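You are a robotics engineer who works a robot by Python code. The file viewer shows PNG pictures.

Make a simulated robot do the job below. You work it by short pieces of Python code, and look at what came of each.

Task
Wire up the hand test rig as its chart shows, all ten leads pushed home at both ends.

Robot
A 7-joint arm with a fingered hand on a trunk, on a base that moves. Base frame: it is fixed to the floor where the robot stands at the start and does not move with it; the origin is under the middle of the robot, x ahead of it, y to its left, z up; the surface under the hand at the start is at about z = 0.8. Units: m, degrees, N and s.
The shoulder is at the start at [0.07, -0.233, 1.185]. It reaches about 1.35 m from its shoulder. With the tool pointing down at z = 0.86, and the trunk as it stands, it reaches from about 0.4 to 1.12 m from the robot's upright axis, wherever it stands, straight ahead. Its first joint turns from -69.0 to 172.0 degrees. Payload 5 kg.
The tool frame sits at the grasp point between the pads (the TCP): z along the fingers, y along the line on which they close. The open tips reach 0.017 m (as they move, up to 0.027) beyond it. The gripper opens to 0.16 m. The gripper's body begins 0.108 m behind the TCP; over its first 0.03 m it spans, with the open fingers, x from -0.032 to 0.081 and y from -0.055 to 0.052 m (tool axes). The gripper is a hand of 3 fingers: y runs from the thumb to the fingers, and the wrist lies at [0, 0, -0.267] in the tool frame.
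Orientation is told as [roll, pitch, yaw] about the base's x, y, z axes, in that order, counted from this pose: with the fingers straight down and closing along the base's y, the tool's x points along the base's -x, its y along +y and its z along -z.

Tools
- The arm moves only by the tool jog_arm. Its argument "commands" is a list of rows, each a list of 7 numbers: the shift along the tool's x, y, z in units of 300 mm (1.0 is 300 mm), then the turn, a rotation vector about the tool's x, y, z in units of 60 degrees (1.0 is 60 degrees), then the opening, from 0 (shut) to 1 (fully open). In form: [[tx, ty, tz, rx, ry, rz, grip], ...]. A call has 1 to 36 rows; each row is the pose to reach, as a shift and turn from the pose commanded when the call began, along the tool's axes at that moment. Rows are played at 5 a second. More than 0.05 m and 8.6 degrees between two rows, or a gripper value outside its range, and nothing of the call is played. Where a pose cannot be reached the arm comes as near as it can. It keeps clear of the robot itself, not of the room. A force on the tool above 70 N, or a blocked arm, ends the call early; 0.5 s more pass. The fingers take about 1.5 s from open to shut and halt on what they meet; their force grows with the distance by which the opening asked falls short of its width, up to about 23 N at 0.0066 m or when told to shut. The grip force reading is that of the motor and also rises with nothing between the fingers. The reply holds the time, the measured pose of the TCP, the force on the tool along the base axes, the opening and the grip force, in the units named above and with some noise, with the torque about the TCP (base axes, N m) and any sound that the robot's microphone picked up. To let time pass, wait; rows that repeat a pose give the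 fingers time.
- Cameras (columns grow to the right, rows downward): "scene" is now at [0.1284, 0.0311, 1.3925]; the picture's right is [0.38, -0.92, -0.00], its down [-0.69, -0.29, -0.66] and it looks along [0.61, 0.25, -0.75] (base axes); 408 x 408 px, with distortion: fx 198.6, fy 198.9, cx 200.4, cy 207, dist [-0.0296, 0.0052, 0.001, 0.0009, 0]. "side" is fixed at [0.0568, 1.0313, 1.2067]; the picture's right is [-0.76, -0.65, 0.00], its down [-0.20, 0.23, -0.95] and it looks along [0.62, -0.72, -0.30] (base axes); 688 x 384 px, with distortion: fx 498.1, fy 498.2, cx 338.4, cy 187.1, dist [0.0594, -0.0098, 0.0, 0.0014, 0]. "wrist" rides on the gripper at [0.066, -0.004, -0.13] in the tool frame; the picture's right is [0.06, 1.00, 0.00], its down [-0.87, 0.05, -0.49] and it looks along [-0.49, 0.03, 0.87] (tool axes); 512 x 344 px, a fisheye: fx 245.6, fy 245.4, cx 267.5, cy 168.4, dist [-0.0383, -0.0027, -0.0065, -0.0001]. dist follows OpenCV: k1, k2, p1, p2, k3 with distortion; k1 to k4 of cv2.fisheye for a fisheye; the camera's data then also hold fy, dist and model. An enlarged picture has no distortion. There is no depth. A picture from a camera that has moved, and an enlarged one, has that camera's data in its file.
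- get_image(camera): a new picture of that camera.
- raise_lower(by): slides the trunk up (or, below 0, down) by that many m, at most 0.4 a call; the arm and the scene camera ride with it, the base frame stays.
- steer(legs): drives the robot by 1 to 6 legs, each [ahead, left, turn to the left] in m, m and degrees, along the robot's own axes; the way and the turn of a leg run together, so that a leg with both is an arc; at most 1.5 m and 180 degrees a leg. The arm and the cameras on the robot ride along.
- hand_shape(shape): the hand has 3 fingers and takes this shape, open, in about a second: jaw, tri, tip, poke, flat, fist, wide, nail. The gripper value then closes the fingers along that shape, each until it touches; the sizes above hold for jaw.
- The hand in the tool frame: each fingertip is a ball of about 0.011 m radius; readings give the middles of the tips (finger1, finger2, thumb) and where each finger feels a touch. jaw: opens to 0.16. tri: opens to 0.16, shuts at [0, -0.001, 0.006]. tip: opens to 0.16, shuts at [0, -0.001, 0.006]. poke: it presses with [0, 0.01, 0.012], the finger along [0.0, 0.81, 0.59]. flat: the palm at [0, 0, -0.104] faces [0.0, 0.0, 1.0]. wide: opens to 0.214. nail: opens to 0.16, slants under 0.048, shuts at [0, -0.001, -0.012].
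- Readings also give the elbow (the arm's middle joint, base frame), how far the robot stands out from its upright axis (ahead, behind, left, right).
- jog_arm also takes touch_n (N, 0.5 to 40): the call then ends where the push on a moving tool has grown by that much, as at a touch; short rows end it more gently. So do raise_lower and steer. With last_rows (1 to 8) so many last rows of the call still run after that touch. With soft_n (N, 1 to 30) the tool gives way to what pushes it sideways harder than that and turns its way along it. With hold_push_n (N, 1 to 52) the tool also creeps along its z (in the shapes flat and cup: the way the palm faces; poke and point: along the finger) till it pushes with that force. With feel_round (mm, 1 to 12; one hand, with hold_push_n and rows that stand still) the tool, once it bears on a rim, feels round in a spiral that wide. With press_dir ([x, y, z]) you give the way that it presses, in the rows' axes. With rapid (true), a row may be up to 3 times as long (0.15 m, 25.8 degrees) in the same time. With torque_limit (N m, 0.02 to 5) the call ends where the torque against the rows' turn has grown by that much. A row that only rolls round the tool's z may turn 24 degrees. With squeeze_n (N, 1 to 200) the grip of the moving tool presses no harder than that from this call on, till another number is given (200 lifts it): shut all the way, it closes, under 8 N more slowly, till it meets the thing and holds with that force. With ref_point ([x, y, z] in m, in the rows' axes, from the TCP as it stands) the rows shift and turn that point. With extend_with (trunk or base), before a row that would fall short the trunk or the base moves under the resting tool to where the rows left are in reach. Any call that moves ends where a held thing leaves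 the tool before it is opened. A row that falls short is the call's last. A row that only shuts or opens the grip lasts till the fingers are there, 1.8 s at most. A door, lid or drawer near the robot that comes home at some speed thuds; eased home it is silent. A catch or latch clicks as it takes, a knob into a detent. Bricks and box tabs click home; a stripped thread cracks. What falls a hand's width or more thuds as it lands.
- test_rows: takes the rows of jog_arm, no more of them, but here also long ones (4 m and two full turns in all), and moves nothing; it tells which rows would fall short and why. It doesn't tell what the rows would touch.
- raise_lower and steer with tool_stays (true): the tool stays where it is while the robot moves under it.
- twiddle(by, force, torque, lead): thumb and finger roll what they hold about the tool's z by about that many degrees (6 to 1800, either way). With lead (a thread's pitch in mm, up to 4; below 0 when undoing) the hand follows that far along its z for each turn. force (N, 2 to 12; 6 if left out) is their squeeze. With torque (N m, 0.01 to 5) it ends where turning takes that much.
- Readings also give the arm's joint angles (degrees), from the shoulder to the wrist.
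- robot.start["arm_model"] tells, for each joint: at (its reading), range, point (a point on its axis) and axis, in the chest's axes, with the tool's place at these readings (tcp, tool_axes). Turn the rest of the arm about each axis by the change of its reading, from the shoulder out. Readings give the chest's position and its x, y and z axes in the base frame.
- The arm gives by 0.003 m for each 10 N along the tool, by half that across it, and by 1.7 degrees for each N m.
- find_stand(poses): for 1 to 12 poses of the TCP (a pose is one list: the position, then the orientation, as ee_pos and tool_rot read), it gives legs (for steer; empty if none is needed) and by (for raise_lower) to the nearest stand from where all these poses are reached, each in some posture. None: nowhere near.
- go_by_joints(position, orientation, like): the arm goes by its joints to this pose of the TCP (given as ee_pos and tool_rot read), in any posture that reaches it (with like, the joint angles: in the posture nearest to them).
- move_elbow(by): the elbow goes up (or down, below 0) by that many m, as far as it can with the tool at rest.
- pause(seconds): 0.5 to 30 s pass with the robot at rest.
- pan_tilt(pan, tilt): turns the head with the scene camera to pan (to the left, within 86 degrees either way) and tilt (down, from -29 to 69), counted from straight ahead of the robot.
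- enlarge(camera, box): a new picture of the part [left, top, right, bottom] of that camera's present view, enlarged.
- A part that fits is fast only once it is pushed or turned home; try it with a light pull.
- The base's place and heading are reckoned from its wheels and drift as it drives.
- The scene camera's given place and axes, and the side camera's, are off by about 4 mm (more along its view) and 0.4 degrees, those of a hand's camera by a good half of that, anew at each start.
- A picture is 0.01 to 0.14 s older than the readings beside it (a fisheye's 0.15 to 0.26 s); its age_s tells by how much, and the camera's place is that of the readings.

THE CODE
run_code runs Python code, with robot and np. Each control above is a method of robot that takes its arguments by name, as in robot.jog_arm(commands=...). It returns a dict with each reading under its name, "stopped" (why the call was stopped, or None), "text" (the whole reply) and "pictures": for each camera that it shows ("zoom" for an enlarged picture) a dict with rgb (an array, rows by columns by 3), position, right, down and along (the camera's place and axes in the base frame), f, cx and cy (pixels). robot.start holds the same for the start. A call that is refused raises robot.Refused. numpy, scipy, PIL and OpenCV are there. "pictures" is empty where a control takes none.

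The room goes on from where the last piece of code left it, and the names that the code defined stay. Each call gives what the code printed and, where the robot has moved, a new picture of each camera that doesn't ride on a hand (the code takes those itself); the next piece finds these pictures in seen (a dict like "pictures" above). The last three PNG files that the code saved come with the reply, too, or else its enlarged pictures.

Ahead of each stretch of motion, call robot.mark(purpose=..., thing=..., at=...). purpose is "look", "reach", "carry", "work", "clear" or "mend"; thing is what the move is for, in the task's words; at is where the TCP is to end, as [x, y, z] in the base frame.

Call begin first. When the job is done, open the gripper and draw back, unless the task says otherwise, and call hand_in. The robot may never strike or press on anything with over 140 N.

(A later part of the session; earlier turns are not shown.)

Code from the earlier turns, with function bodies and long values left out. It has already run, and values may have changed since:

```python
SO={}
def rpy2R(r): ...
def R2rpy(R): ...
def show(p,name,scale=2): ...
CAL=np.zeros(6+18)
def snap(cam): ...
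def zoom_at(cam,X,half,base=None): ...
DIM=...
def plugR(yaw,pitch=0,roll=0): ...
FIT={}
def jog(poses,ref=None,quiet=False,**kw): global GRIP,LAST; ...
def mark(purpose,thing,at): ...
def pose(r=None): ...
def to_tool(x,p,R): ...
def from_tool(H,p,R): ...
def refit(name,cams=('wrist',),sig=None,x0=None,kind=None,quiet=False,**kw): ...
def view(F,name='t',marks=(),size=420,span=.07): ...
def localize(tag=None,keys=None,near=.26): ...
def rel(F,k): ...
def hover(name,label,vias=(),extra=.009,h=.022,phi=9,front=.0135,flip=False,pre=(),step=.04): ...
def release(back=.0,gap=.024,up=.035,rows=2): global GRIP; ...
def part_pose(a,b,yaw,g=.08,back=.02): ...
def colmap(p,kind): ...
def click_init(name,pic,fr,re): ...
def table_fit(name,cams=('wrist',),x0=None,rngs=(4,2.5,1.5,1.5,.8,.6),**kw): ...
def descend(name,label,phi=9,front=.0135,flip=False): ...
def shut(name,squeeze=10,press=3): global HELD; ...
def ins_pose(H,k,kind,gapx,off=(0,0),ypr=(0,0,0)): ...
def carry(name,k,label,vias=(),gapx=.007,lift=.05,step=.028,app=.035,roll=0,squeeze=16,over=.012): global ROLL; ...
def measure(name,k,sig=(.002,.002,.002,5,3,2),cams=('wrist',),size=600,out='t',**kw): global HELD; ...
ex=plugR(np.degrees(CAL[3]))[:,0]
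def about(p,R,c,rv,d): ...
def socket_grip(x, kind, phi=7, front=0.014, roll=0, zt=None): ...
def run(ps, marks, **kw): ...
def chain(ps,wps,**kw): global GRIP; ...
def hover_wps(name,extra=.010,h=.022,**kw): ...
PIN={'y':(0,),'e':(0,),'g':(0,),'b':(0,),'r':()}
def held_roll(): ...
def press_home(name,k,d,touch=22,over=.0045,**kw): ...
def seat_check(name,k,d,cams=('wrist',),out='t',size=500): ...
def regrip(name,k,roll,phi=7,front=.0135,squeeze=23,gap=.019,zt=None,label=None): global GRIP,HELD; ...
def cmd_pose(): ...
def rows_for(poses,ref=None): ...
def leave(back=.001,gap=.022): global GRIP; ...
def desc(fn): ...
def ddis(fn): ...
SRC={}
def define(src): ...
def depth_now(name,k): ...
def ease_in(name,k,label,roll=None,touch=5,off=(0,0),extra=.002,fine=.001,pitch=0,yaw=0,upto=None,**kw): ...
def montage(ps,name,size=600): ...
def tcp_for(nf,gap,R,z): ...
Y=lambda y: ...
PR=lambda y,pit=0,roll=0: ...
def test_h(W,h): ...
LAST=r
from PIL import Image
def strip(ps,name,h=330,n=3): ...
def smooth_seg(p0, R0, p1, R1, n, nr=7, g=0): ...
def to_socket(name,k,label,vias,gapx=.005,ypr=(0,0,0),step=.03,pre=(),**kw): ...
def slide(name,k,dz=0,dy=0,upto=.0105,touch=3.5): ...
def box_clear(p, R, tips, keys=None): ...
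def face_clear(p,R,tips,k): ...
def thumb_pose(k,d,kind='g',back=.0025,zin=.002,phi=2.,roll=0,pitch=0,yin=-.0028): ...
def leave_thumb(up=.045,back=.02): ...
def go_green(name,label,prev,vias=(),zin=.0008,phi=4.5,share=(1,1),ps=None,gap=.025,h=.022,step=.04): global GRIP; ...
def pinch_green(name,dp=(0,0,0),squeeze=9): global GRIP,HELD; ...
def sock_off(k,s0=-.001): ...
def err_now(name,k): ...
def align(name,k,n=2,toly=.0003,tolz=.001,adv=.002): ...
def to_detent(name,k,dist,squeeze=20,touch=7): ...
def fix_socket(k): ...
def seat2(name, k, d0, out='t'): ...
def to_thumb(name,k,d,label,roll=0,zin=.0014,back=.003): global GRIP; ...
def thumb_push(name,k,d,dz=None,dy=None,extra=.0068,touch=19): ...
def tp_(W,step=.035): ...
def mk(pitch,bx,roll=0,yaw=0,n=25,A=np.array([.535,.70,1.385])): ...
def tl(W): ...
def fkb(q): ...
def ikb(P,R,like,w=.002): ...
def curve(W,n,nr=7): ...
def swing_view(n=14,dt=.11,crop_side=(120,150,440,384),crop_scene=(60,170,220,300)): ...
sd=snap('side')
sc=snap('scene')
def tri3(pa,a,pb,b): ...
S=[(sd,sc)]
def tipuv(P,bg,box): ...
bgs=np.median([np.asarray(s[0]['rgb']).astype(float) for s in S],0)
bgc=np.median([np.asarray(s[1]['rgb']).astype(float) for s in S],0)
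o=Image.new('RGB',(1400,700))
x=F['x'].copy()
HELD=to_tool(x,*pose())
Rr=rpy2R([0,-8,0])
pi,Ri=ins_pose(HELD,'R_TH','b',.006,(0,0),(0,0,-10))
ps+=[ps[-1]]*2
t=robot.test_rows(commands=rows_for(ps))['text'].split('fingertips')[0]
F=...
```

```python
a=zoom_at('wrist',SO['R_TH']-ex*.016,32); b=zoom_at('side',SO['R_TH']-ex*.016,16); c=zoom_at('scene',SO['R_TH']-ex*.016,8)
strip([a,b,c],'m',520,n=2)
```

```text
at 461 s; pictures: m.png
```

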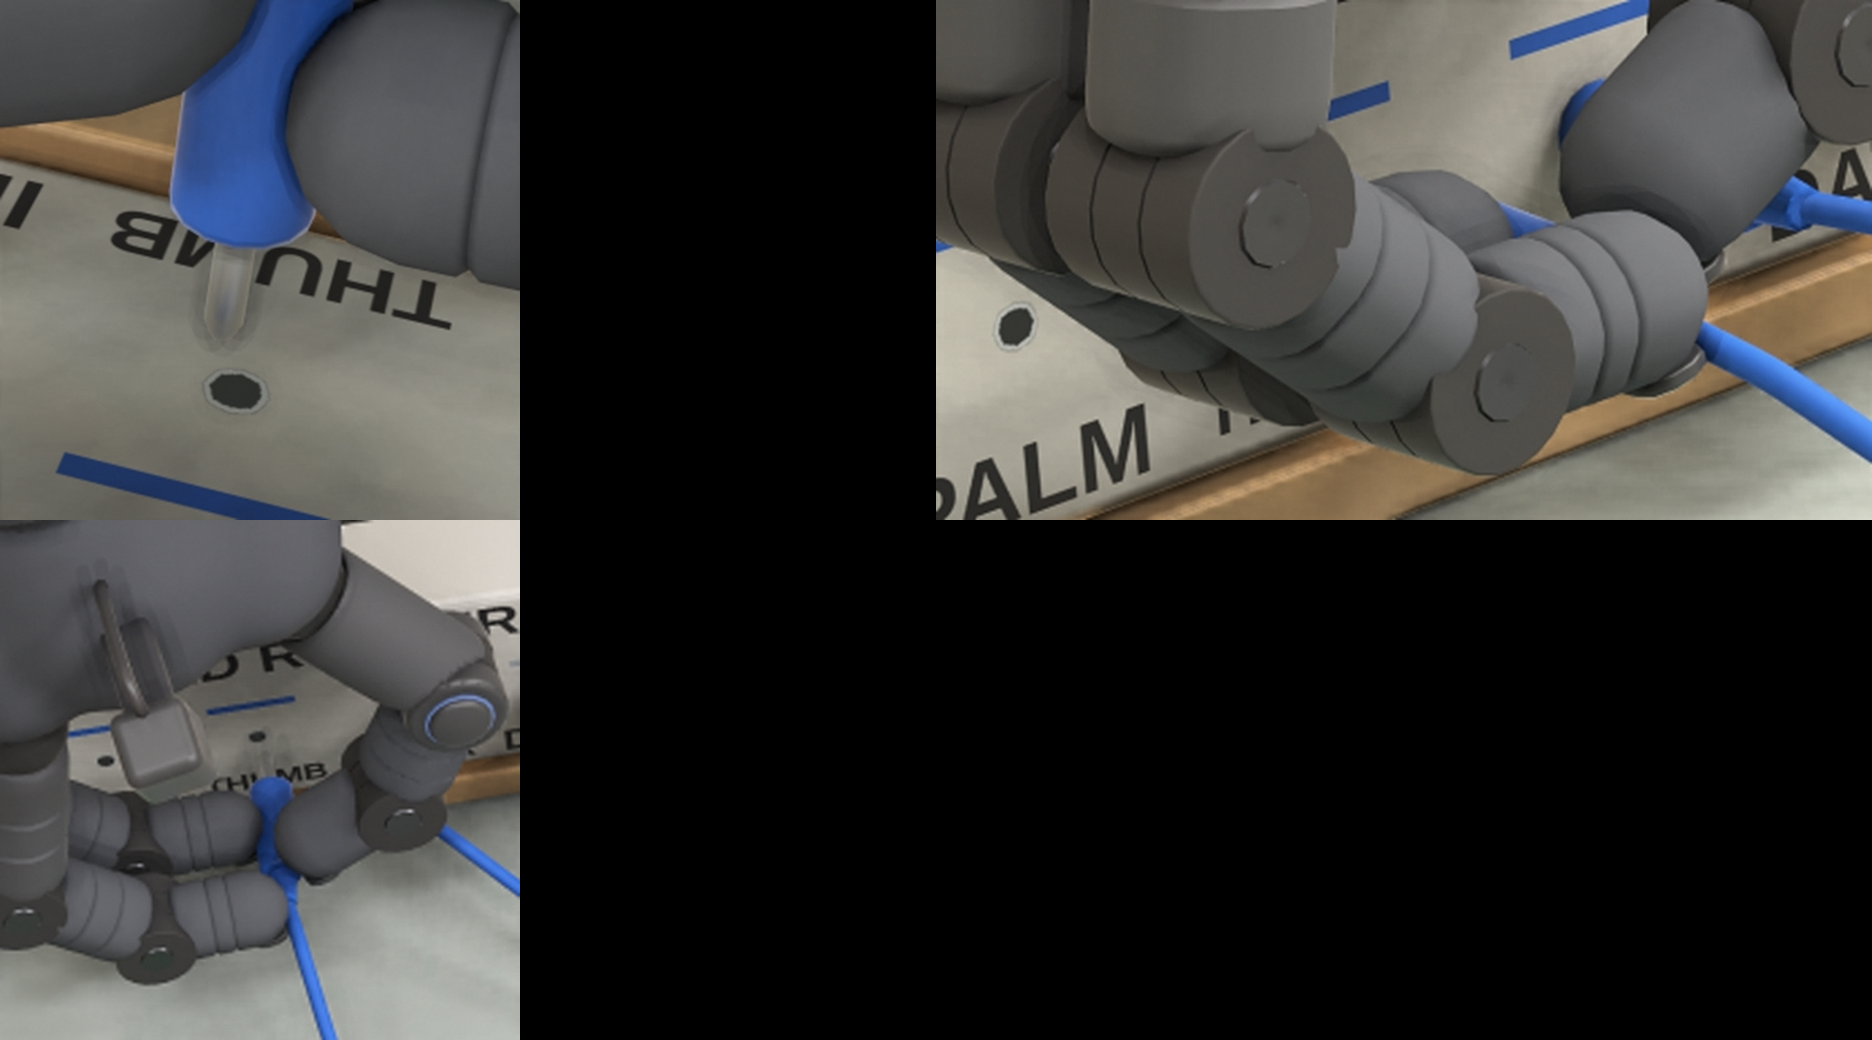

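```python
Hair=(np.array([-30.083,-4.5879,-0.7073])*1e-3,rpy2R([-0.2682,-0.9663,5.2884])@np.diag([1,1,1]))
print(HELD[1], R2rpy(HELD[1]), rpy2R(R2rpy(HELD[1])))
localize(near=.3)
x0=from_tool(Hair,*pose()); print(x0)
F=refit('B3a',('wrist',),x0=x0,sig=(.002,.002,.002,1,.5,.1),rngs=(1.5,1,.8,.6),pin=()); view(F,'t',size=700,marks=[SO['R_TH']]); print(rel(F,'R_TH'),to_tool(F['x'],*pose())[0]*1e3)
```

```text
[[-0.987  -0.0923  0.1315]
 [-0.0919  0.9957  0.0093]
 [-0.1318 -0.0029 -0.9913]] [-0.1684 -7.5723  5.3181] [[-0.987  -0.0923  0.1315]
 [-0.0919  0.9957  0.0093]
 [-0.1318 -0.0029 -0.9913]]
loc ['TH', 'R_TH'] [-0.5  0.3  0.3] [ 0.08  0.01 -0.01] res 0.03
[  0.804    0.5168   0.8401   0.2098  -0.1929 -10.1962]
B3a x [0.8044 0.5169 0.8396] ypr [  0.5  -0.2 -10.2] sd [0.95 0.21 1.23 0.33 0.5  0.1 ] n [(0, 0, 33)] rms 0.42 dims [30.8 12.  12. ] pl 13.4
tip-R_TH [-6.3  -2.23  0.34] mm, ypr [  0.2  -0.2 -10.2] [-30.6009  -4.4722  -0.2074]
at 461 s; pictures: t.png
```

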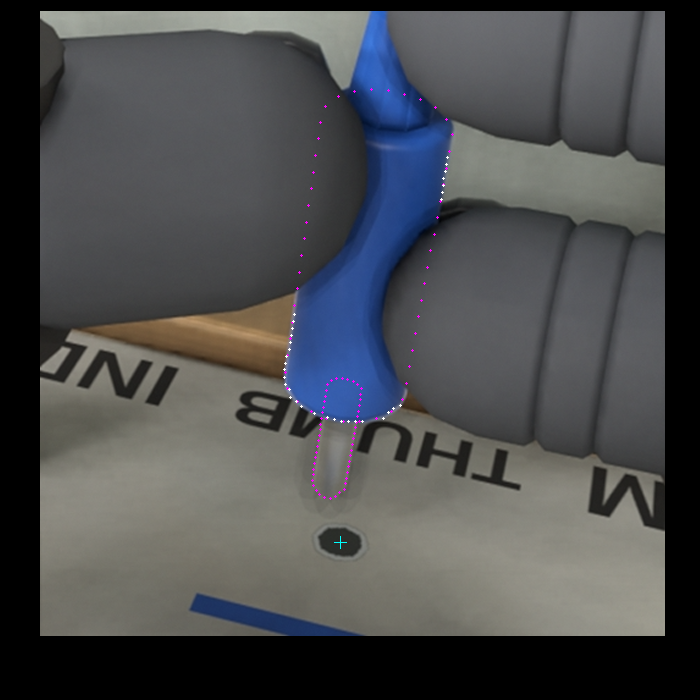

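```python
HELD=Hair
mark('work','blue lead 2, first plug',ins_pose(HELD,'R_TH','b',-.0134,(0,0),(0,0,-10))[0])
e=tip_err('B3a','R_TH'); print(e*1e3)
p,R=pose(); q=p+[-e[0]-.0025,-e[1],-e[2]]; jog([((p+q)/2+[0,-e[1]*.3,0],R,0),(q,R,0),(q,R,0)],quiet=True)
localize(near=.3); print(tip_err('B3a','R_TH')*1e3)
P=zoom_at('wrist',SO['R_TH']-ex*.008,24); show(P,'w',1)
```

```text
[-6.7954 -2.3603  0.8632]
loc ['TH', 'R_TH'] [-0.8 -0.4 -0.6] [-0.02  0.06 -0.01] res 0.02
[-2.8007  0.0881  0.3321]
at 462 s; pictures: scene, side, w.png
```

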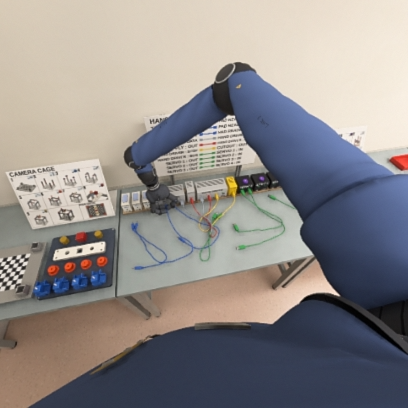

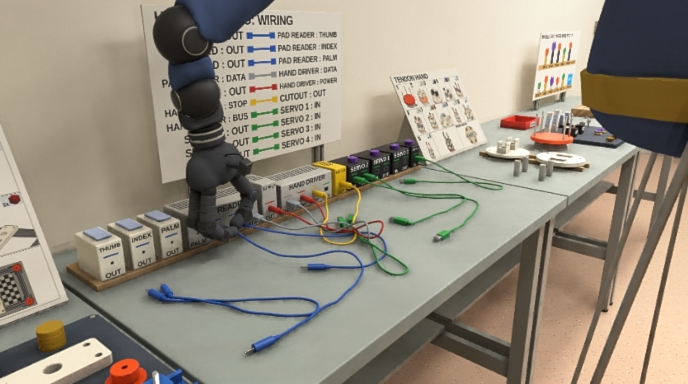

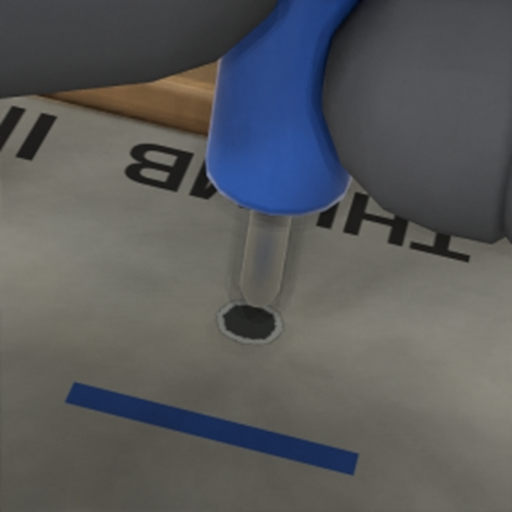

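```python
d=slide('B3a','R_TH',upto=.011,touch=5)
d=seat('B3a','R_TH',d)
```

```text
ee_pos: [0.7843, 0.5214, 0.8409] | tool_rot: [-10.3, 1.9, 5.1] | ft_force: [-1.3, 0.6, -0.4] | torque: [-0.04, -0.03, 0.02] | finger_gap: 0.0004 | grasp_force: 13.3 | fingertips: [[0.0145, 0.0092, -0.0119], [-0.015, 0.0103, -0.0112], [0.0001, -0.0133, -0.0129]] | touch: [[0.0104, 0.002, -0.0031], [-0.0121, 0.0036, -0.0047], [-0.004, -0.0061, -0.0044]] | joint angles: [89.4, 2.4, -126.3, 77.4, -64.7, 5.1, 71.2] | joints allow a turn about the tool's z of: [110.0, -250.0] | stopped in row 6: the force on the tool changed by as much as was asked; the commanded pose now lies on the row's line, as far along as the tool got
depth by pose 3.2
loc ['TH'] [-0.6  0.2 -0.2] [-0.    0.03  0.05] res 0.02
tip-R_TH [ 2.85 -0.82 -0.02] mm, ypr [ 0.3 -0.1  0. ] depth 2.8 of 13.4 in tool [-30.4057  -4.6588  -0.3236] rms 0.23
at 465 s; pictures: scene, side, t.png
```

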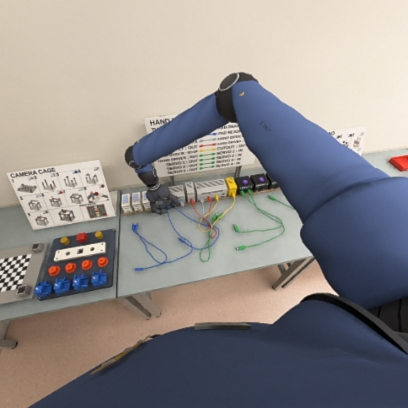

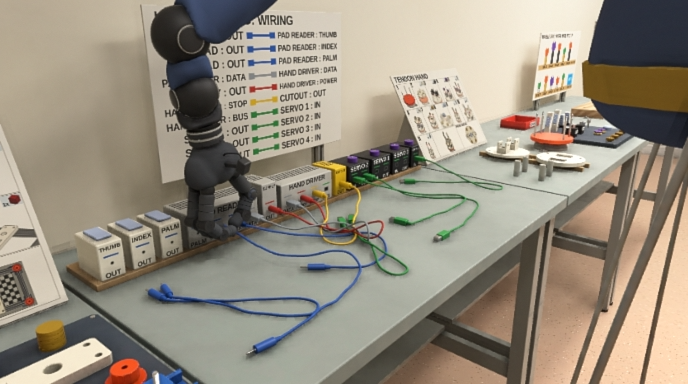

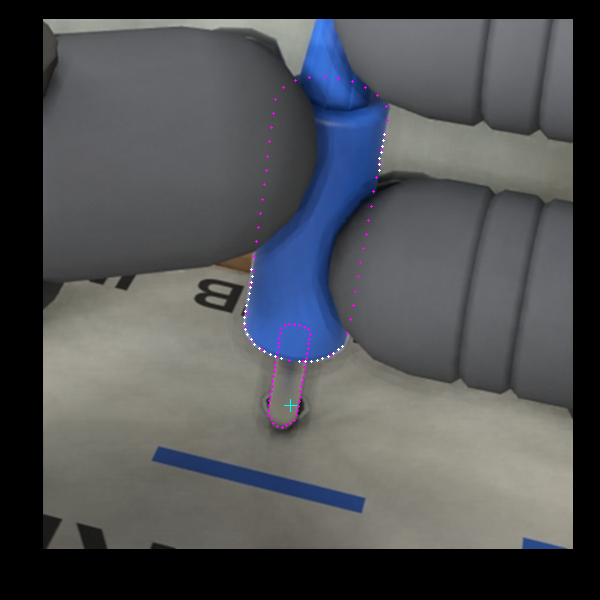

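```python
ok=press('B3a','R_TH',d,over=.008); print(ok)
d=seat('B3a','R_TH',.0134 if ok else .009)
```

```text
ee_pos: [0.7912, 0.5204, 0.8404] | tool_rot: [-10.3, 2.4, 5.3] | ft_force: [-3.5, -0.3, -0.6] | torque: [0.0, 0.01, -0.03] | finger_gap: 0.0001 | grasp_force: 23.4 | fingertips: [[0.0147, 0.01, -0.0113], [-0.015, 0.0103, -0.0112], [-0.0004, -0.0139, -0.0116]] | touch: [[0.011, 0.003, -0.0021], [-0.012, 0.0028, -0.0045], [-0.0022, -0.0065, -0.0042]] | joint angles: [88.5, 1.9, -126.6, 75.1, -64.5, 5.8, 69.7] | joints allow a turn about the tool's z of: [110.0, -250.0] | stopped in row 12: the force on the tool changed by as much as was asked; the commanded pose now lies on the row's line, as far along as the tool got
False
loc ['TH'] [-0.4  0.  -0.3] [-0.02  0.03  0.03] res 0.01
tip-R_TH [11.77 -0.22 -0.1 ] mm, ypr [ 2.6 -0.5 -0. ] depth 11.8 of 13.4 in tool [-31.5424  -4.0478  -0.8809] rms 0.13
at 468 s; pictures: scene, side, t.png
```

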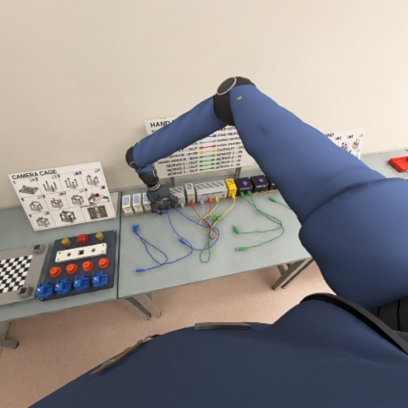

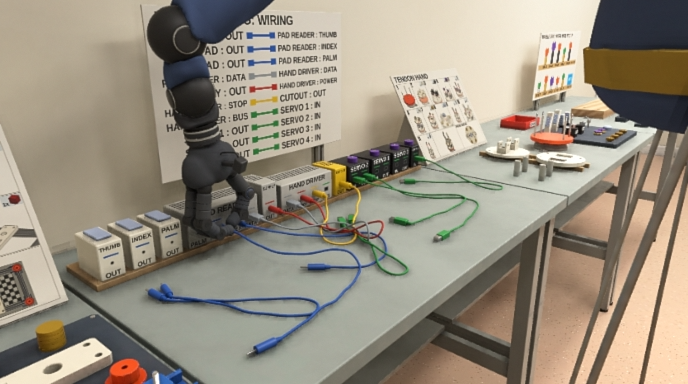

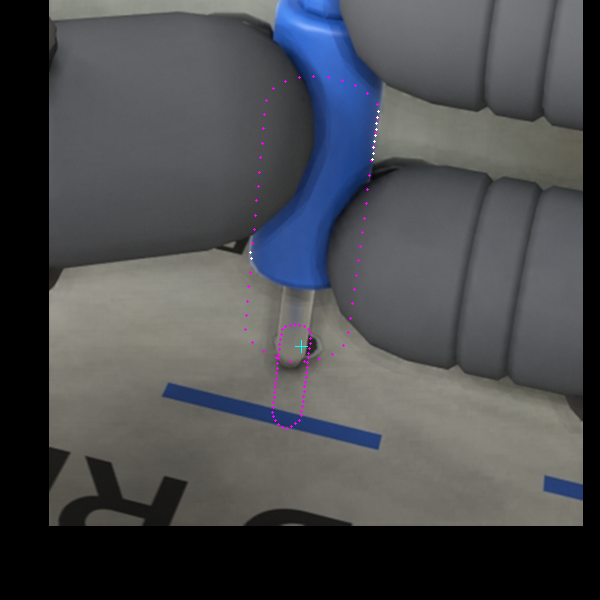

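```python
a=zoom_at('wrist',SO['R_TH']-ex*.004,16); c=zoom_at('scene',SO['R_TH']-ex*.006,5); strip([a,c],'m',600)
for dep in (0,.001):
    x0=np.r_[SO['R_TH']-ex*(.0134-dep)+[0,-.001,.003],1,0,-10]
    F=refit('B3a',('wrist',),x0=x0,sig=(.0001,.002,.003,2,1.5,.1),rngs=(2,1.5,1,.8,.6),pin=()); print(rel(F,'R_TH'),to_tool(F['x'],*pose())[0]*1e3)
view(F,'t',size=700,marks=[SO['R_TH']])
```

```text
B3a x [0.8108 0.5178 0.842 ] ypr [  1.2  -1.1 -10. ] sd [0.1  0.14 0.2  0.4  0.91 0.1 ] n [(0, 0, 31)] rms 0.48 dims [30.8 12.  12. ] pl 13.4
tip-R_TH [ 0.04 -1.19  2.52] mm, ypr [  1.   -1.1 -10. ] [-19.6809  -4.0271  -3.1799]
B3a x [0.8117 0.5179 0.8409] ypr [  2.3   1.1 -10. ] sd [0.1  0.12 0.19 0.36 0.95 0.1 ] n [(0, 0, 32)] rms 0.30 dims [30.8 12.  12. ] pl 13.4
tip-R_TH [ 0.99 -0.78  1.94] mm, ypr [  2.    1.1 -10. ] [-20.6949  -3.768   -2.164 ]
at 468 s; pictures: m.png, t.png
```

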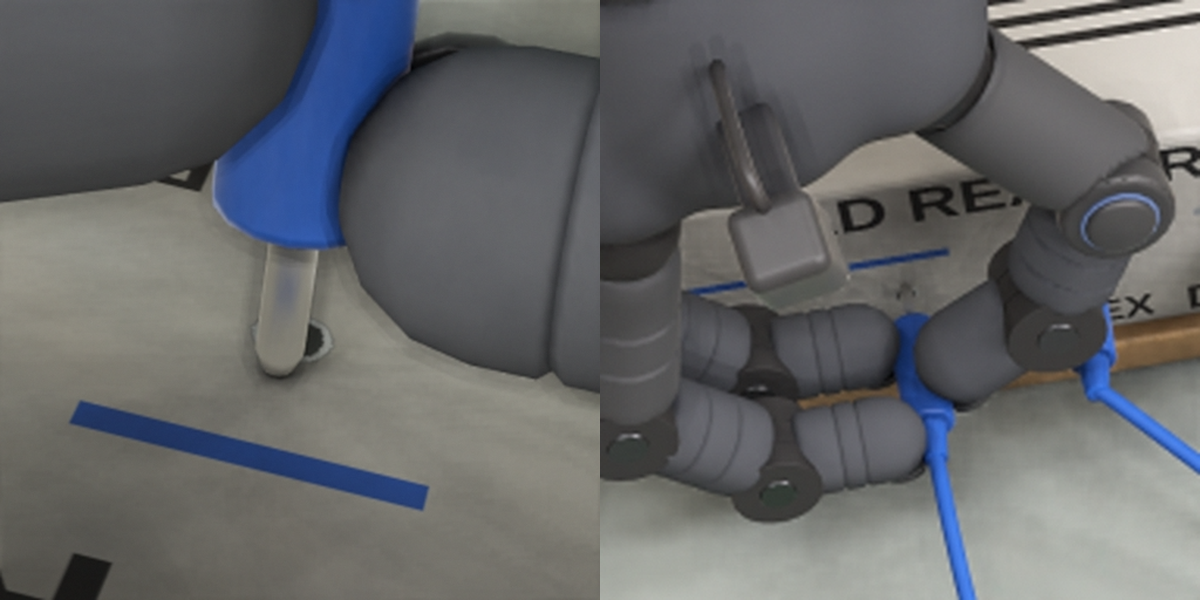

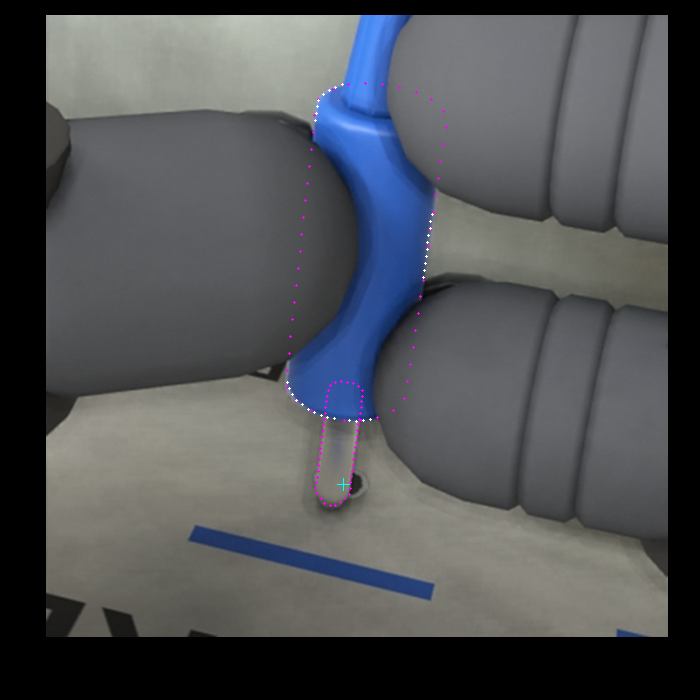

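```python
x0=np.r_[SO['R_TH']-ex*.0133+[0,-.001,.003],1.5,0,-10]
F=refit('B3a',('wrist',),x0=x0,sig=(.0001,.002,.003,2,1.,.1),rngs=(2,1.5,1,.8,.6),pin=(),quiet=True); HELD=to_tool(F['x'],*pose()); e=tip_err('B3a','R_TH'); print(e*1e3,HELD[0]*1e3)
p,R=pose(); q=p+[-.003,-e[1]+.0002,-e[2]]
mark('mend','blue lead 2, first plug',q)
jog([(p-ex*.003,R,0),(q,R,0),(q,R,0)],quiet=True,squeeze_n=16)
localize(near=.3); print(tip_err('B3a','R_TH')*1e3)
P=zoom_at('wrist',SO['R_TH']-ex*.004,16); show(P,'w',1)
```

```text
[ 0.1515 -0.9684  2.5686] [-19.8067  -3.9012  -3.1247]
loc ['TH', 'R_TH'] [ 0.2 -0.6 -0. ] [-0.03 -0.01 -0.04] res 0.01
[-2.9143  1.2511 -0.0244]
at 469 s; pictures: scene, side, w.png
```

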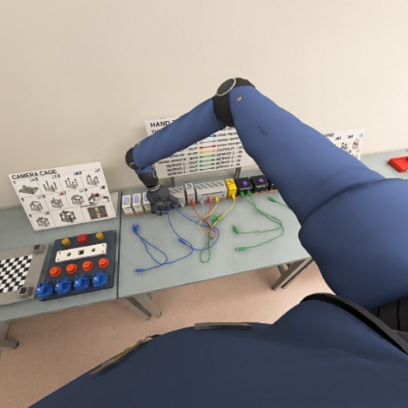

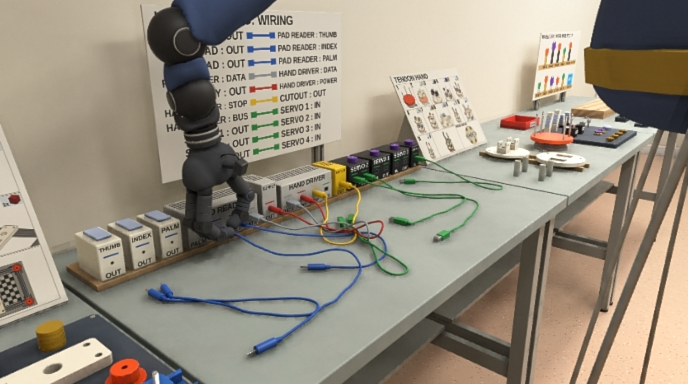

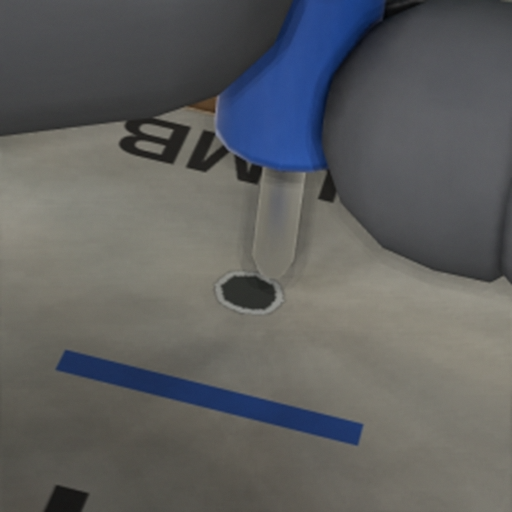

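```python
p,R=pose(); q=p+[0,-.0012,0]; jog([(q,R,0),(q,R,0)],quiet=True)
localize(near=.3); e=tip_err('B3a','R_TH'); print(e*1e3)
mark('work','blue lead 2, first plug',pose()[0]+ex*.016)
if abs(e[1])<.0008 and abs(e[2])<.0009:
    d=slide('B3a','R_TH',upto=.008,touch=5)
    localize(near=.3); print(tip_err('B3a','R_TH')*1e3)
P=zoom_at('wrist',SO['R_TH']-ex*.004,16); show(P,'w',1)
```

```text
loc ['TH', 'R_TH'] [ 0.1 -0.6 -0. ] [-0.03 -0.   -0.04] res 0.01
[-3.0462  1.2855  0.0258]
at 469 s; pictures: scene, side, w.png
```

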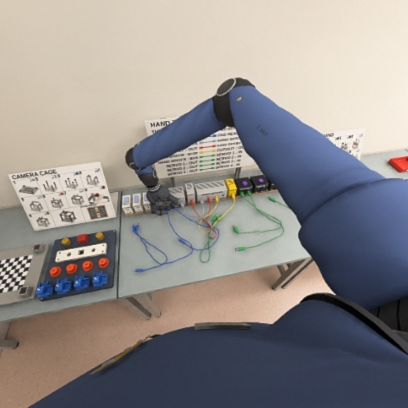

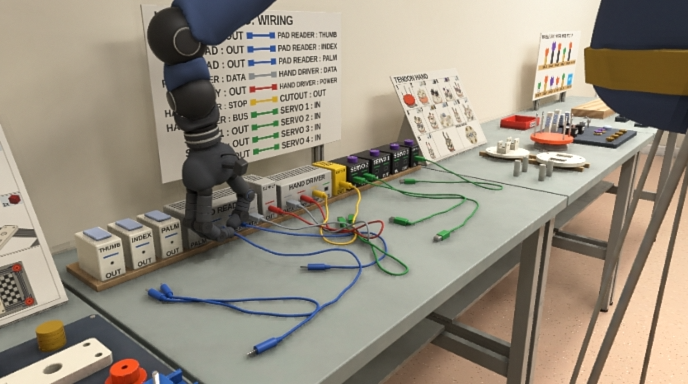

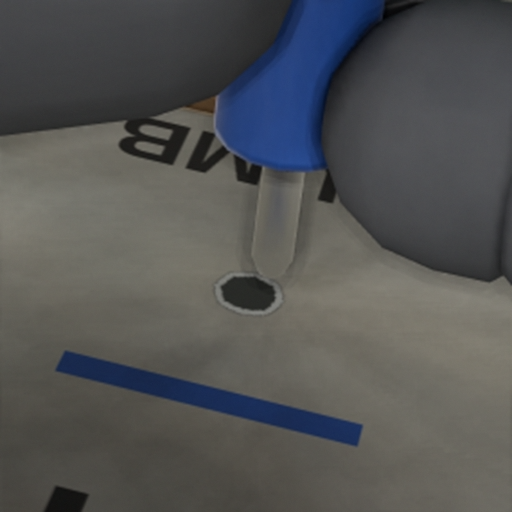

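```python
p,R=pose(); q=p+[.002,-.0002,0]; jog([(q,R,0),(q,R,0)],quiet=True)
localize(near=.3); e=tip_err('B3a','R_TH'); print(e*1e3)
if abs(e[1])<.0008 and abs(e[2])<.0009:
    d=slide('B3a','R_TH',upto=.008,touch=5)
    localize(near=.3); print(tip_err('B3a','R_TH')*1e3)
P=zoom_at('wrist',SO['R_TH']-ex*.004,16); show(P,'w',1)
```

```text
loc ['TH', 'R_TH'] [-1.6  0.4 -0. ] [0.01 0.05 0.11] res 0.04
[-2.2307  0.7234  0.0407]
  ee_pos: [0.7931, 0.5208, 0.837] | tool_rot: [-10.3, 2.4, 5.3] | ft_force: [-0.1, -0.3, -0.8] | torque: [-0.03, -0.02, 0.01] | finger_gap: 0.0001 | grasp_force: 15.6 | fingertips: [[0.0147, 0.01, -0.0113], [-0.0145, 0.0105, -0.0105], [-0.0004, -0.0139, -0.0116]] | touch: [[0.0108, 0.0031, -0.0023], [-0.0118, 0.0026, -0.004], [-0.0031, -0.0062, -0.0036]] | joint angles: [88.2, 1.8, -126.5, 74.6, -64.6, 5.7, 69.3] | joints allow a turn about the tool's z of: [110.0, -250.0] | stopped in row 5: the force on the tool changed by as much as was asked; the commanded pose now lies on the row's line, as far along as the tool got
depth by pose 2.3
loc ['TH'] [-0.3 -0.1 -0.3] [-0.03  0.03  0.02] res 0.01
[ 1.9066 -0.7515  0.361 ]
at 471 s; pictures: scene, side, w.png
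```

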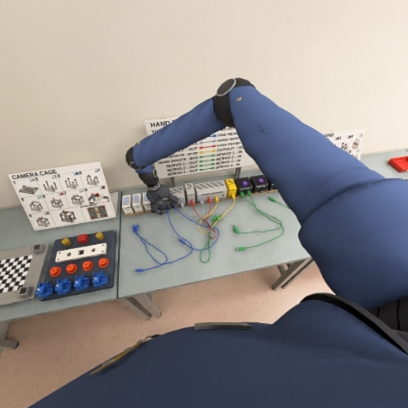

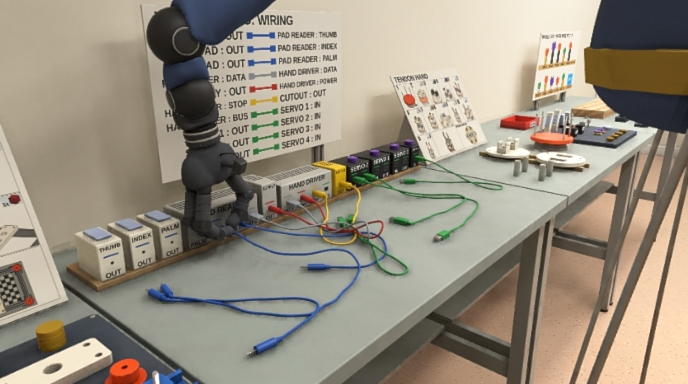

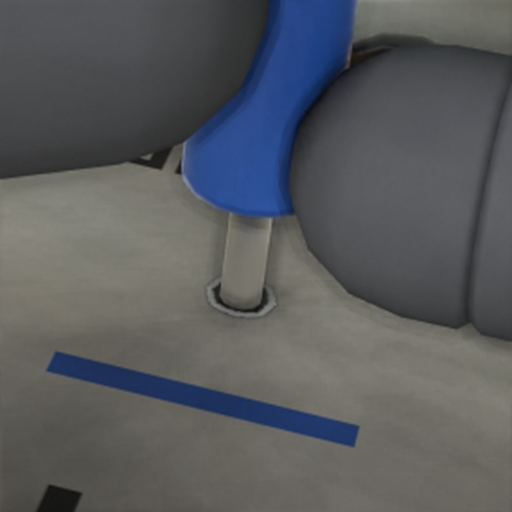

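```python
r=to_detent('B3a','R_TH',.008,squeeze=22,touch=11)
localize(near=.3); print(tip_err('B3a','R_TH')*1e3, face_clear(*pose(),LAST['fingertips'],'R_TH'))
d=seat('B3a','R_TH',depth_now('B3a','R_TH'))
```

```text
ee_pos: [0.7996, 0.5218, 0.8372] | tool_rot: [-10.3, 2.4, 5.2] | ft_force: [-4.6, -1.7, -1.1] | torque: [0.06, 0.01, -0.03] | finger_gap: 0.0001 | grasp_force: 21.7 | fingertips: [[0.0147, 0.01, -0.0113], [-0.0145, 0.0105, -0.0105], [-0.0004, -0.0139, -0.0116]] | touch: [[0.0115, 0.0021, -0.0014], [-0.0131, 0.0036, -0.0039], [-0.0031, -0.006, -0.0028]] | joint angles: [88.0, 1.5, -126.6, 73.3, -64.7, 6.3, 68.5] | joints allow a turn about the tool's z of: [110.0, -250.0]
loc ['TH'] [-1.3  0.4 -0.1] [0.01 0.05 0.09] res 0.03
[ 7.0819 -1.0459  0.2371] 0.7
loc ['TH'] [-1.3  0.4 -0.1] [0.01 0.05 0.09] res 0.03
tip-R_TH [ 7.02 -1.2  -0.49] mm, ypr [ 1.4 -1.8 -0. ] depth 7.0 of 13.4 in tool [-19.7561  -3.9753  -2.6417] rms 0.52
at 472 s; pictures: scene, side, t.png
```

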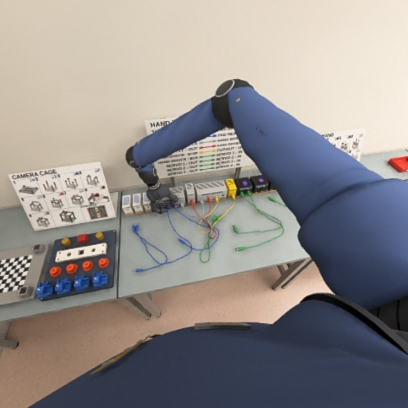

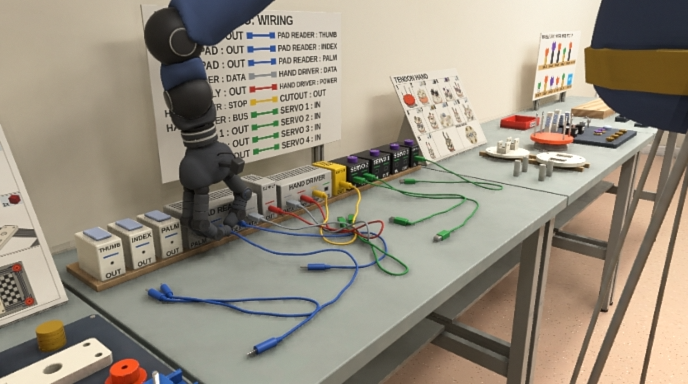

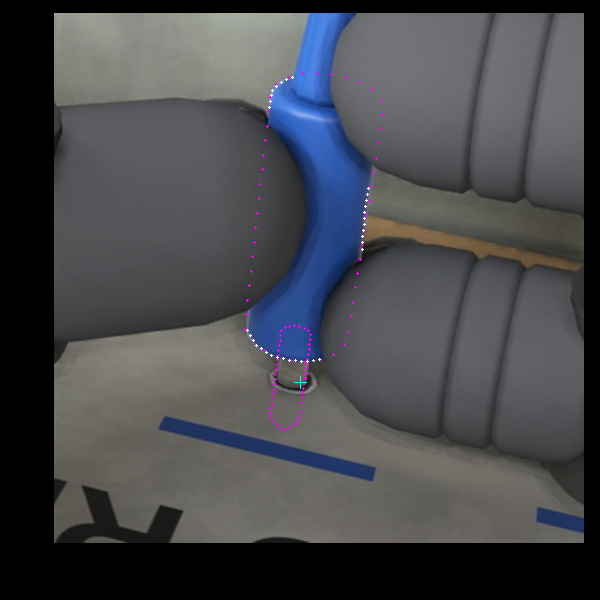

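```python
p,R=pose(); g=.011/.16; q=p-ex*.0125+[0,.0003,0]
mark('mend','blue lead 2, first plug',q)
jog([(p-ex*.001,R,g*.6),(p-ex*.002,R,g),((p+q)/2,R,g),(q,R,g),(q,R,g),(q,R,0),(q,R,0)],squeeze_n=23); GRIP=0
d=seat('B3a','R_TH',.007)
```

```text
ee_pos: [0.7873, 0.5202, 0.8371] | tool_rot: [-10.3, 2.4, 5.3] | ft_force: [0.7, -1.0, 0.6] | mean force: [0.06, -0.45, 0.22] | torque: [0.03, -0.09, -0.04] | finger_gap: 0.0001 | grasp_force: 23.0 | fingertips: [[0.0148, 0.0022, -0.017], [-0.0151, 0.0139, -0.0116], [0.0001, -0.013, -0.0133]] | touch: [-, [-0.0085, 0.0082, -0.0007], [-0.0071, -0.0049, -0.0024]] | joint angles: [88.1, 2.1, -126.1, 75.3, -64.9, 5.2, 69.8] | joints allow a turn about the tool's z of: [110.0, -250.0]
loc ['TH'] [-1.4  0.4 -0.3] [-0.    0.06  0.09] res 0.03
tip-R_TH [ 6.65 -0.32  0.1 ] mm, ypr [-4.3  0.5 -0. ] depth 6.7 of 13.4 in tool [-29.9646  -3.6844  -2.376 ] rms 0.53
at 476 s; pictures: scene, side, t.png
```

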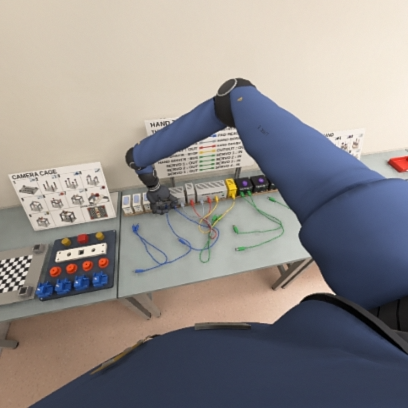

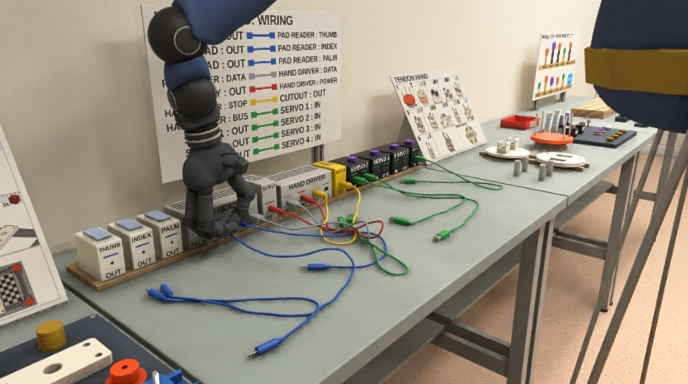

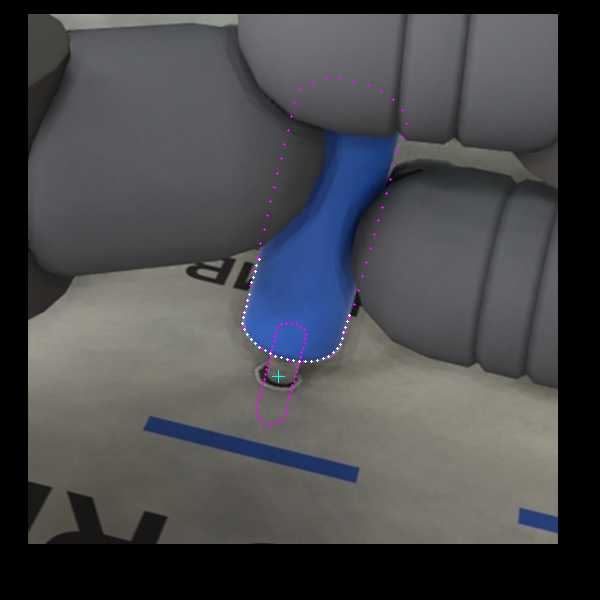

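```python
p,R=pose(); g=.012/.16
R1=plugR(np.degrees(CAL[3]),0,-9)
rear=SO['R_TH']+ex*(.0067-.0134-.0308)+[0,0,-.001]
pg=rear-R1@[-.0102,-.0055,-.0012]; print(p,pg,box_clear(pg+ex*.01,R1,nail_tips(.012)))
mark('work','blue lead 2, first plug',pg+ex*.01)
jog([(p,R,g*.6),(p-ex*.001,R,g),(np.r_[(p[0]+pg[0])/2,p[1:]],R,g),(np.r_[pg[0],p[1:]],R1,g),(pg,R1,g),(pg,R1,g)]); GRIP=g
def seat_round(name,k,d0,out='t'):
    localize(near=.35); pl=DIM['b']['pl']; x0=np.r_[SO[k]+ex*(d0-pl),np.degrees(CAL[3]),0,0]
    F=refit(name,('wrist',),x0=x0,sig=(.003,.001,.0004,3,3,.1),rngs=(2,1.5,1,.8,.6),quiet=True,pin=())
    d=(F['x'][:3]-SO[k])@ex+pl; p,R=pose(); x=F['x']; rear=x[:3]-plugR(*x[3:])[:,0]*DIM['b']['L']
    print('depth %.1f'%(d*1e3),'in tool',to_tool(x,p,R)[0]*1e3,'rear',R.T@(rear-p)*1e3,'ypr',x[3:],'rms',round(F['rms'],2),F['n']); view(F,out,size=600,marks=[SO[k]]); return d
d=seat_round('B3a','R_TH',.0067)
```

```text
[0.7872 0.5203 0.8374] [0.7968 0.5248 0.8385] {'R_DATA': 18.8, 'R_IX': -7.1}
Traceback (most recent call last):
  File "code247", line 6, in <module>
    jog([(p,R,g*.6),(p-ex*.001,R,g),(np.r_[(p[0]+pg[0])/2,p[1:]],R,g),(np.r_[pg[0],p[1:]],R1,g),(pg,R1,g),(pg,R1,g)]); GRIP=g
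    ~~~^^^^^^^^^^^^^^^^^^^^^^^^^^^^^^^^^^^^^^^^^^^^^^^^^^^^^^^^^^^^^^^^^^^^^^^^^^^^^^^^^^^^^^^^^^^^^^^^^^^^^^^^^^^^^^
Refused: row 4 steps farther than a row can; nothing moved
at 476 s; pictures: scene, side
```

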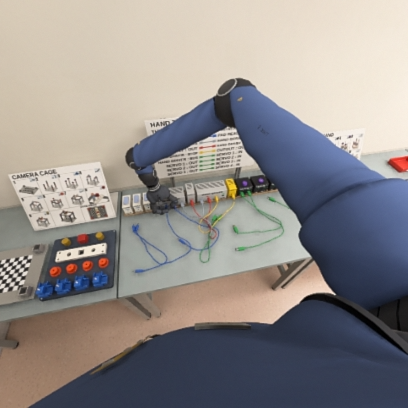

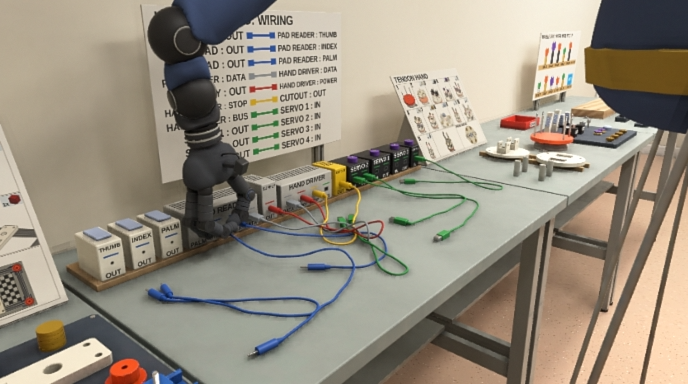

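```python
p,R=pose(); g=.012/.16
R1=plugR(np.degrees(CAL[3]),0,-9)@rpy2R([0,0,0])
pg=rear-R1@[-.0102,-.0055,-.0012]; print(p,pg,R2rpy(R1),box_clear(pg+ex*.01,R1,nail_tips(.012)))
assert -.014<pg[0]-p[0]<-.007
mark('work','blue lead 2, first plug',pg+ex*.01)
jog([(p,R,g*.6),(p-ex*.001,R,g),(np.r_[(p[0]+pg[0])/2,p[1:]],R,g),(np.r_[pg[0],p[1:]],R1,g),(pg,R1,g),(pg,R1,g)]); GRIP=g
def seat_round(name,k,d0,out='t'):
    localize(near=.35); pl=DIM['b']['pl']; x0=np.r_[SO[k]+ex*(d0-pl),np.degrees(CAL[3]),0,0]
    F=refit(name,('wrist',),x0=x0,sig=(.003,.001,.0004,3,3,.1),rngs=(2,1.5,1,.8,.6),quiet=True,pin=())
    d=(F['x'][:3]-SO[k])@ex+pl; p,R=pose(); x=F['x']; rear=x[:3]-plugR(*x[3:])[:,0]*DIM['b']['L']
    print('depth %.1f'%(d*1e3),'in tool',to_tool(x,p,R)[0]*1e3,'rear',R.T@(rear-p)*1e3,'ypr',x[3:],'rms',round(F['rms'],2),F['n']); view(F,out,size=600,marks=[SO[k]]); return d
d=seat_round('B3a','R_TH',.0067)
```

```text
[0.7872 0.5203 0.8374] [0.7764 0.5243 0.8361] [-9.      0.      0.2727] {'R_IX': 5.8}
  ee_pos: [0.7761, 0.5239, 0.8351] | tool_rot: [-9.0, -0.1, 0.3] | ft_force: [-0.3, 1.3, -0.1] | torque: [-0.02, 0.03, 0.02] | finger_gap: 0.0112 | grasp_force: 0.1 | fingertips: [[0.0152, 0.0168, -0.0118], [-0.0156, 0.0169, -0.0107], [-0.0002, -0.0187, -0.0124]] | joint angles: [87.5, 3.8, -124.5, 78.7, -64.2, 1.4, 76.4] | joints allow a turn about the tool's z of: [100.0, -260.0]
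loc ['TH', 'R_PA', 'D_BUS'] [-1.  -1.6  0.3] [0.03 0.03 0.13] res 0.11
depth 9.0 in tool [-44.0562  -3.7668  -1.6851] rear [-13.289   -2.8376  -0.6097] ypr [-0.9062  2.3375 -0.0009] rms 0.52 [(0, 0, 104)]
at 478 s; pictures: scene, side, t.png
```

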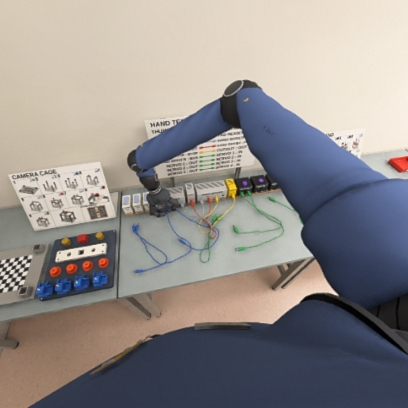

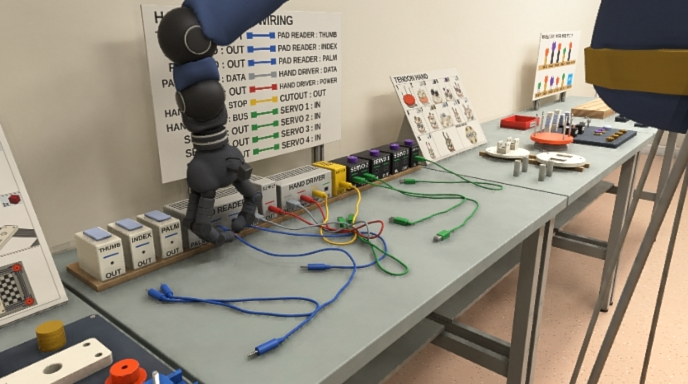

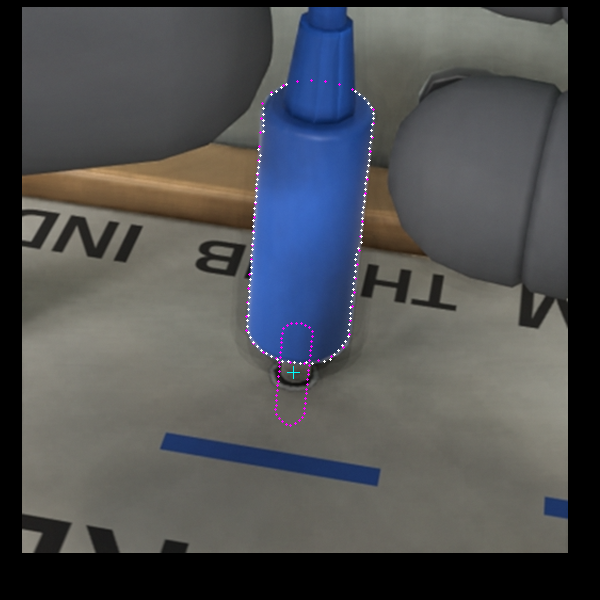

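```python
print((FIT['B3a']['x'][:3]-SO['R_TH'])*1e3, DIM['b'])
for dz in (0,.0006):
    x0=np.r_[SO['R_TH']+ex*(.008-.0134)+[0,0,dz-.0002],0,2,0]
    F=refit('B3a',('wrist',),x0=x0,sig=(.003,.001,.00002,3,3,.1),rngs=(2,1.5,1,.8,.6),pin=(),dims=True)
    x=F['x']; p,R=pose(); rear=x[:3]-plugR(*x[3:])[:,0]*F['dims'][0]; print((x[:3]-SO['R_TH'])*1e3,R.T@(rear-p)*1e3,F['dims'])
view(F,'t',size=700,marks=[SO['R_TH']])
```

```text
[-4.3828 -0.1328 -1.886 ] {'L': 0.0308, 'w': 0.01205, 'h': 0.01205, 'pl': 0.0134, 'pw': 0.0035, 'ph': 0.0035, 'rd': True}
B3a x [0.8182 0.5193 0.839 ] ypr [-1.2  1.2 -0. ] sd [0.15 0.04 0.02 0.25 1.77 0.1 ] n [(0, 0, 106)] rms 0.23 dims [30.6 11.7 11.7] pl 13.4
[-5.929  0.077 -0.2  ] [-11.8917  -2.8483  -2.9312] [0.0306 0.0117 0.0117]
B3a x [0.8177 0.5194 0.8396] ypr [-1.2  1.  -0. ] sd [0.15 0.04 0.02 0.25 1.78 0.1 ] n [(0, 0, 103)] rms 0.23 dims [30.5 11.6 11.6] pl 13.4
[-6.4691  0.1808  0.3999] [-11.4689  -2.8078  -3.6537] [0.0305 0.0116 0.0116]
at 478 s; pictures: t.png
```

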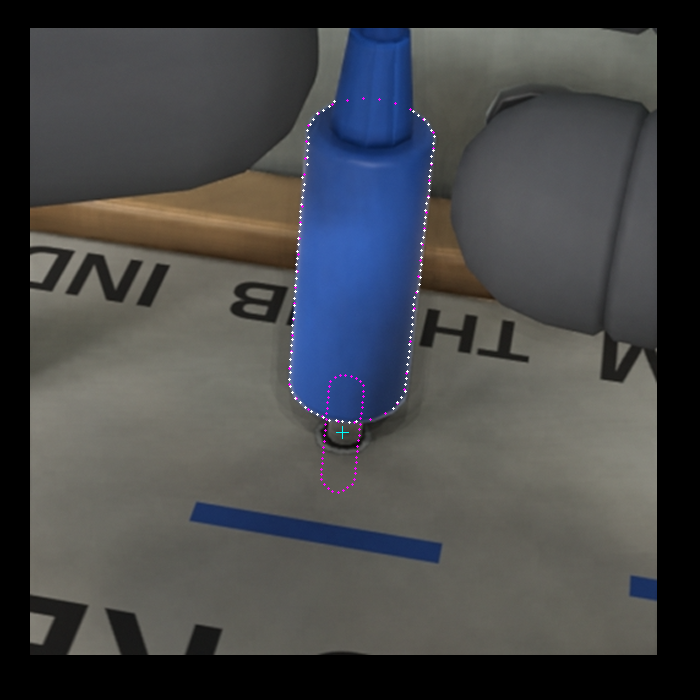

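```python
DIM['b'].update(L=.0306,w=.0117,h=.0117)
p,R=pose(); q=p+R@[-.0025,.0048,-.0018]; print(q-p)
jog([(q,R,GRIP)]*3)
def seat_round(name,k,d0,out='t'):
    localize(near=.35); pl=DIM['b']['pl']; x0=np.r_[SO[k]+ex*(d0-pl),np.degrees(CAL[3]),1,0]
    F=refit(name,('wrist',),x0=x0,sig=(.003,.001,.0002,3,2,.1),rngs=(2,1.5,1,.8,.6),quiet=True,pin=())
    d=(F['x'][:3]-SO[k])@ex+pl; p,R=pose(); x=F['x']; rear=x[:3]-plugR(*x[3:])[:,0]*DIM['b']['L']
    print('depth %.1f'%(d*1e3),'off',(x[:3]-SO[k])*1e3,'in tool',to_tool(x,p,R)[0]*1e3,'rear',R.T@(rear-p)*1e3,'ypr',x[3:],'rms',round(F['rms'],2),F['n']); view(F,out,size=600,marks=[SO[k]]); return d
d=seat_round('B3a','R_TH',.0073)
```

```text
[0.0025 0.005  0.001 ]
  ee_pos: [0.7794, 0.5289, 0.8381] | tool_rot: [-9.0, 0.0, 0.3] | ft_force: [0.1, 0.8, -0.5] | mean force: [-0.05, -0.29, 0.08] | torque: [0.05, 0.01, 0.01] | finger_gap: 0.0112 | grasp_force: 0.0 | fingertips: [[0.0152, 0.0168, -0.0118], [-0.0156, 0.0169, -0.0107], [-0.0002, -0.0187, -0.0124]] | joint angles: [87.6, 3.4, -124.3, 78.1, -64.5, 1.7, 76.3] | joints allow a turn about the tool's z of: [100.0, -260.0]
loc ['TH', 'R_PA'] [-0.5  0.1 -0.5] [ 0.02  0.04 -0.03] res 0.03
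depth 7.1 off [-6.3331  0.109   0.0149] in tool [-39.2138  -8.9629  -1.5023] rear [-8.6279 -8.146  -1.0633] ypr [-0.9575  1.1119  0.0001] rms 0.26 [(0, 0, 83)]
at 478 s; pictures: scene, side, t.png
```

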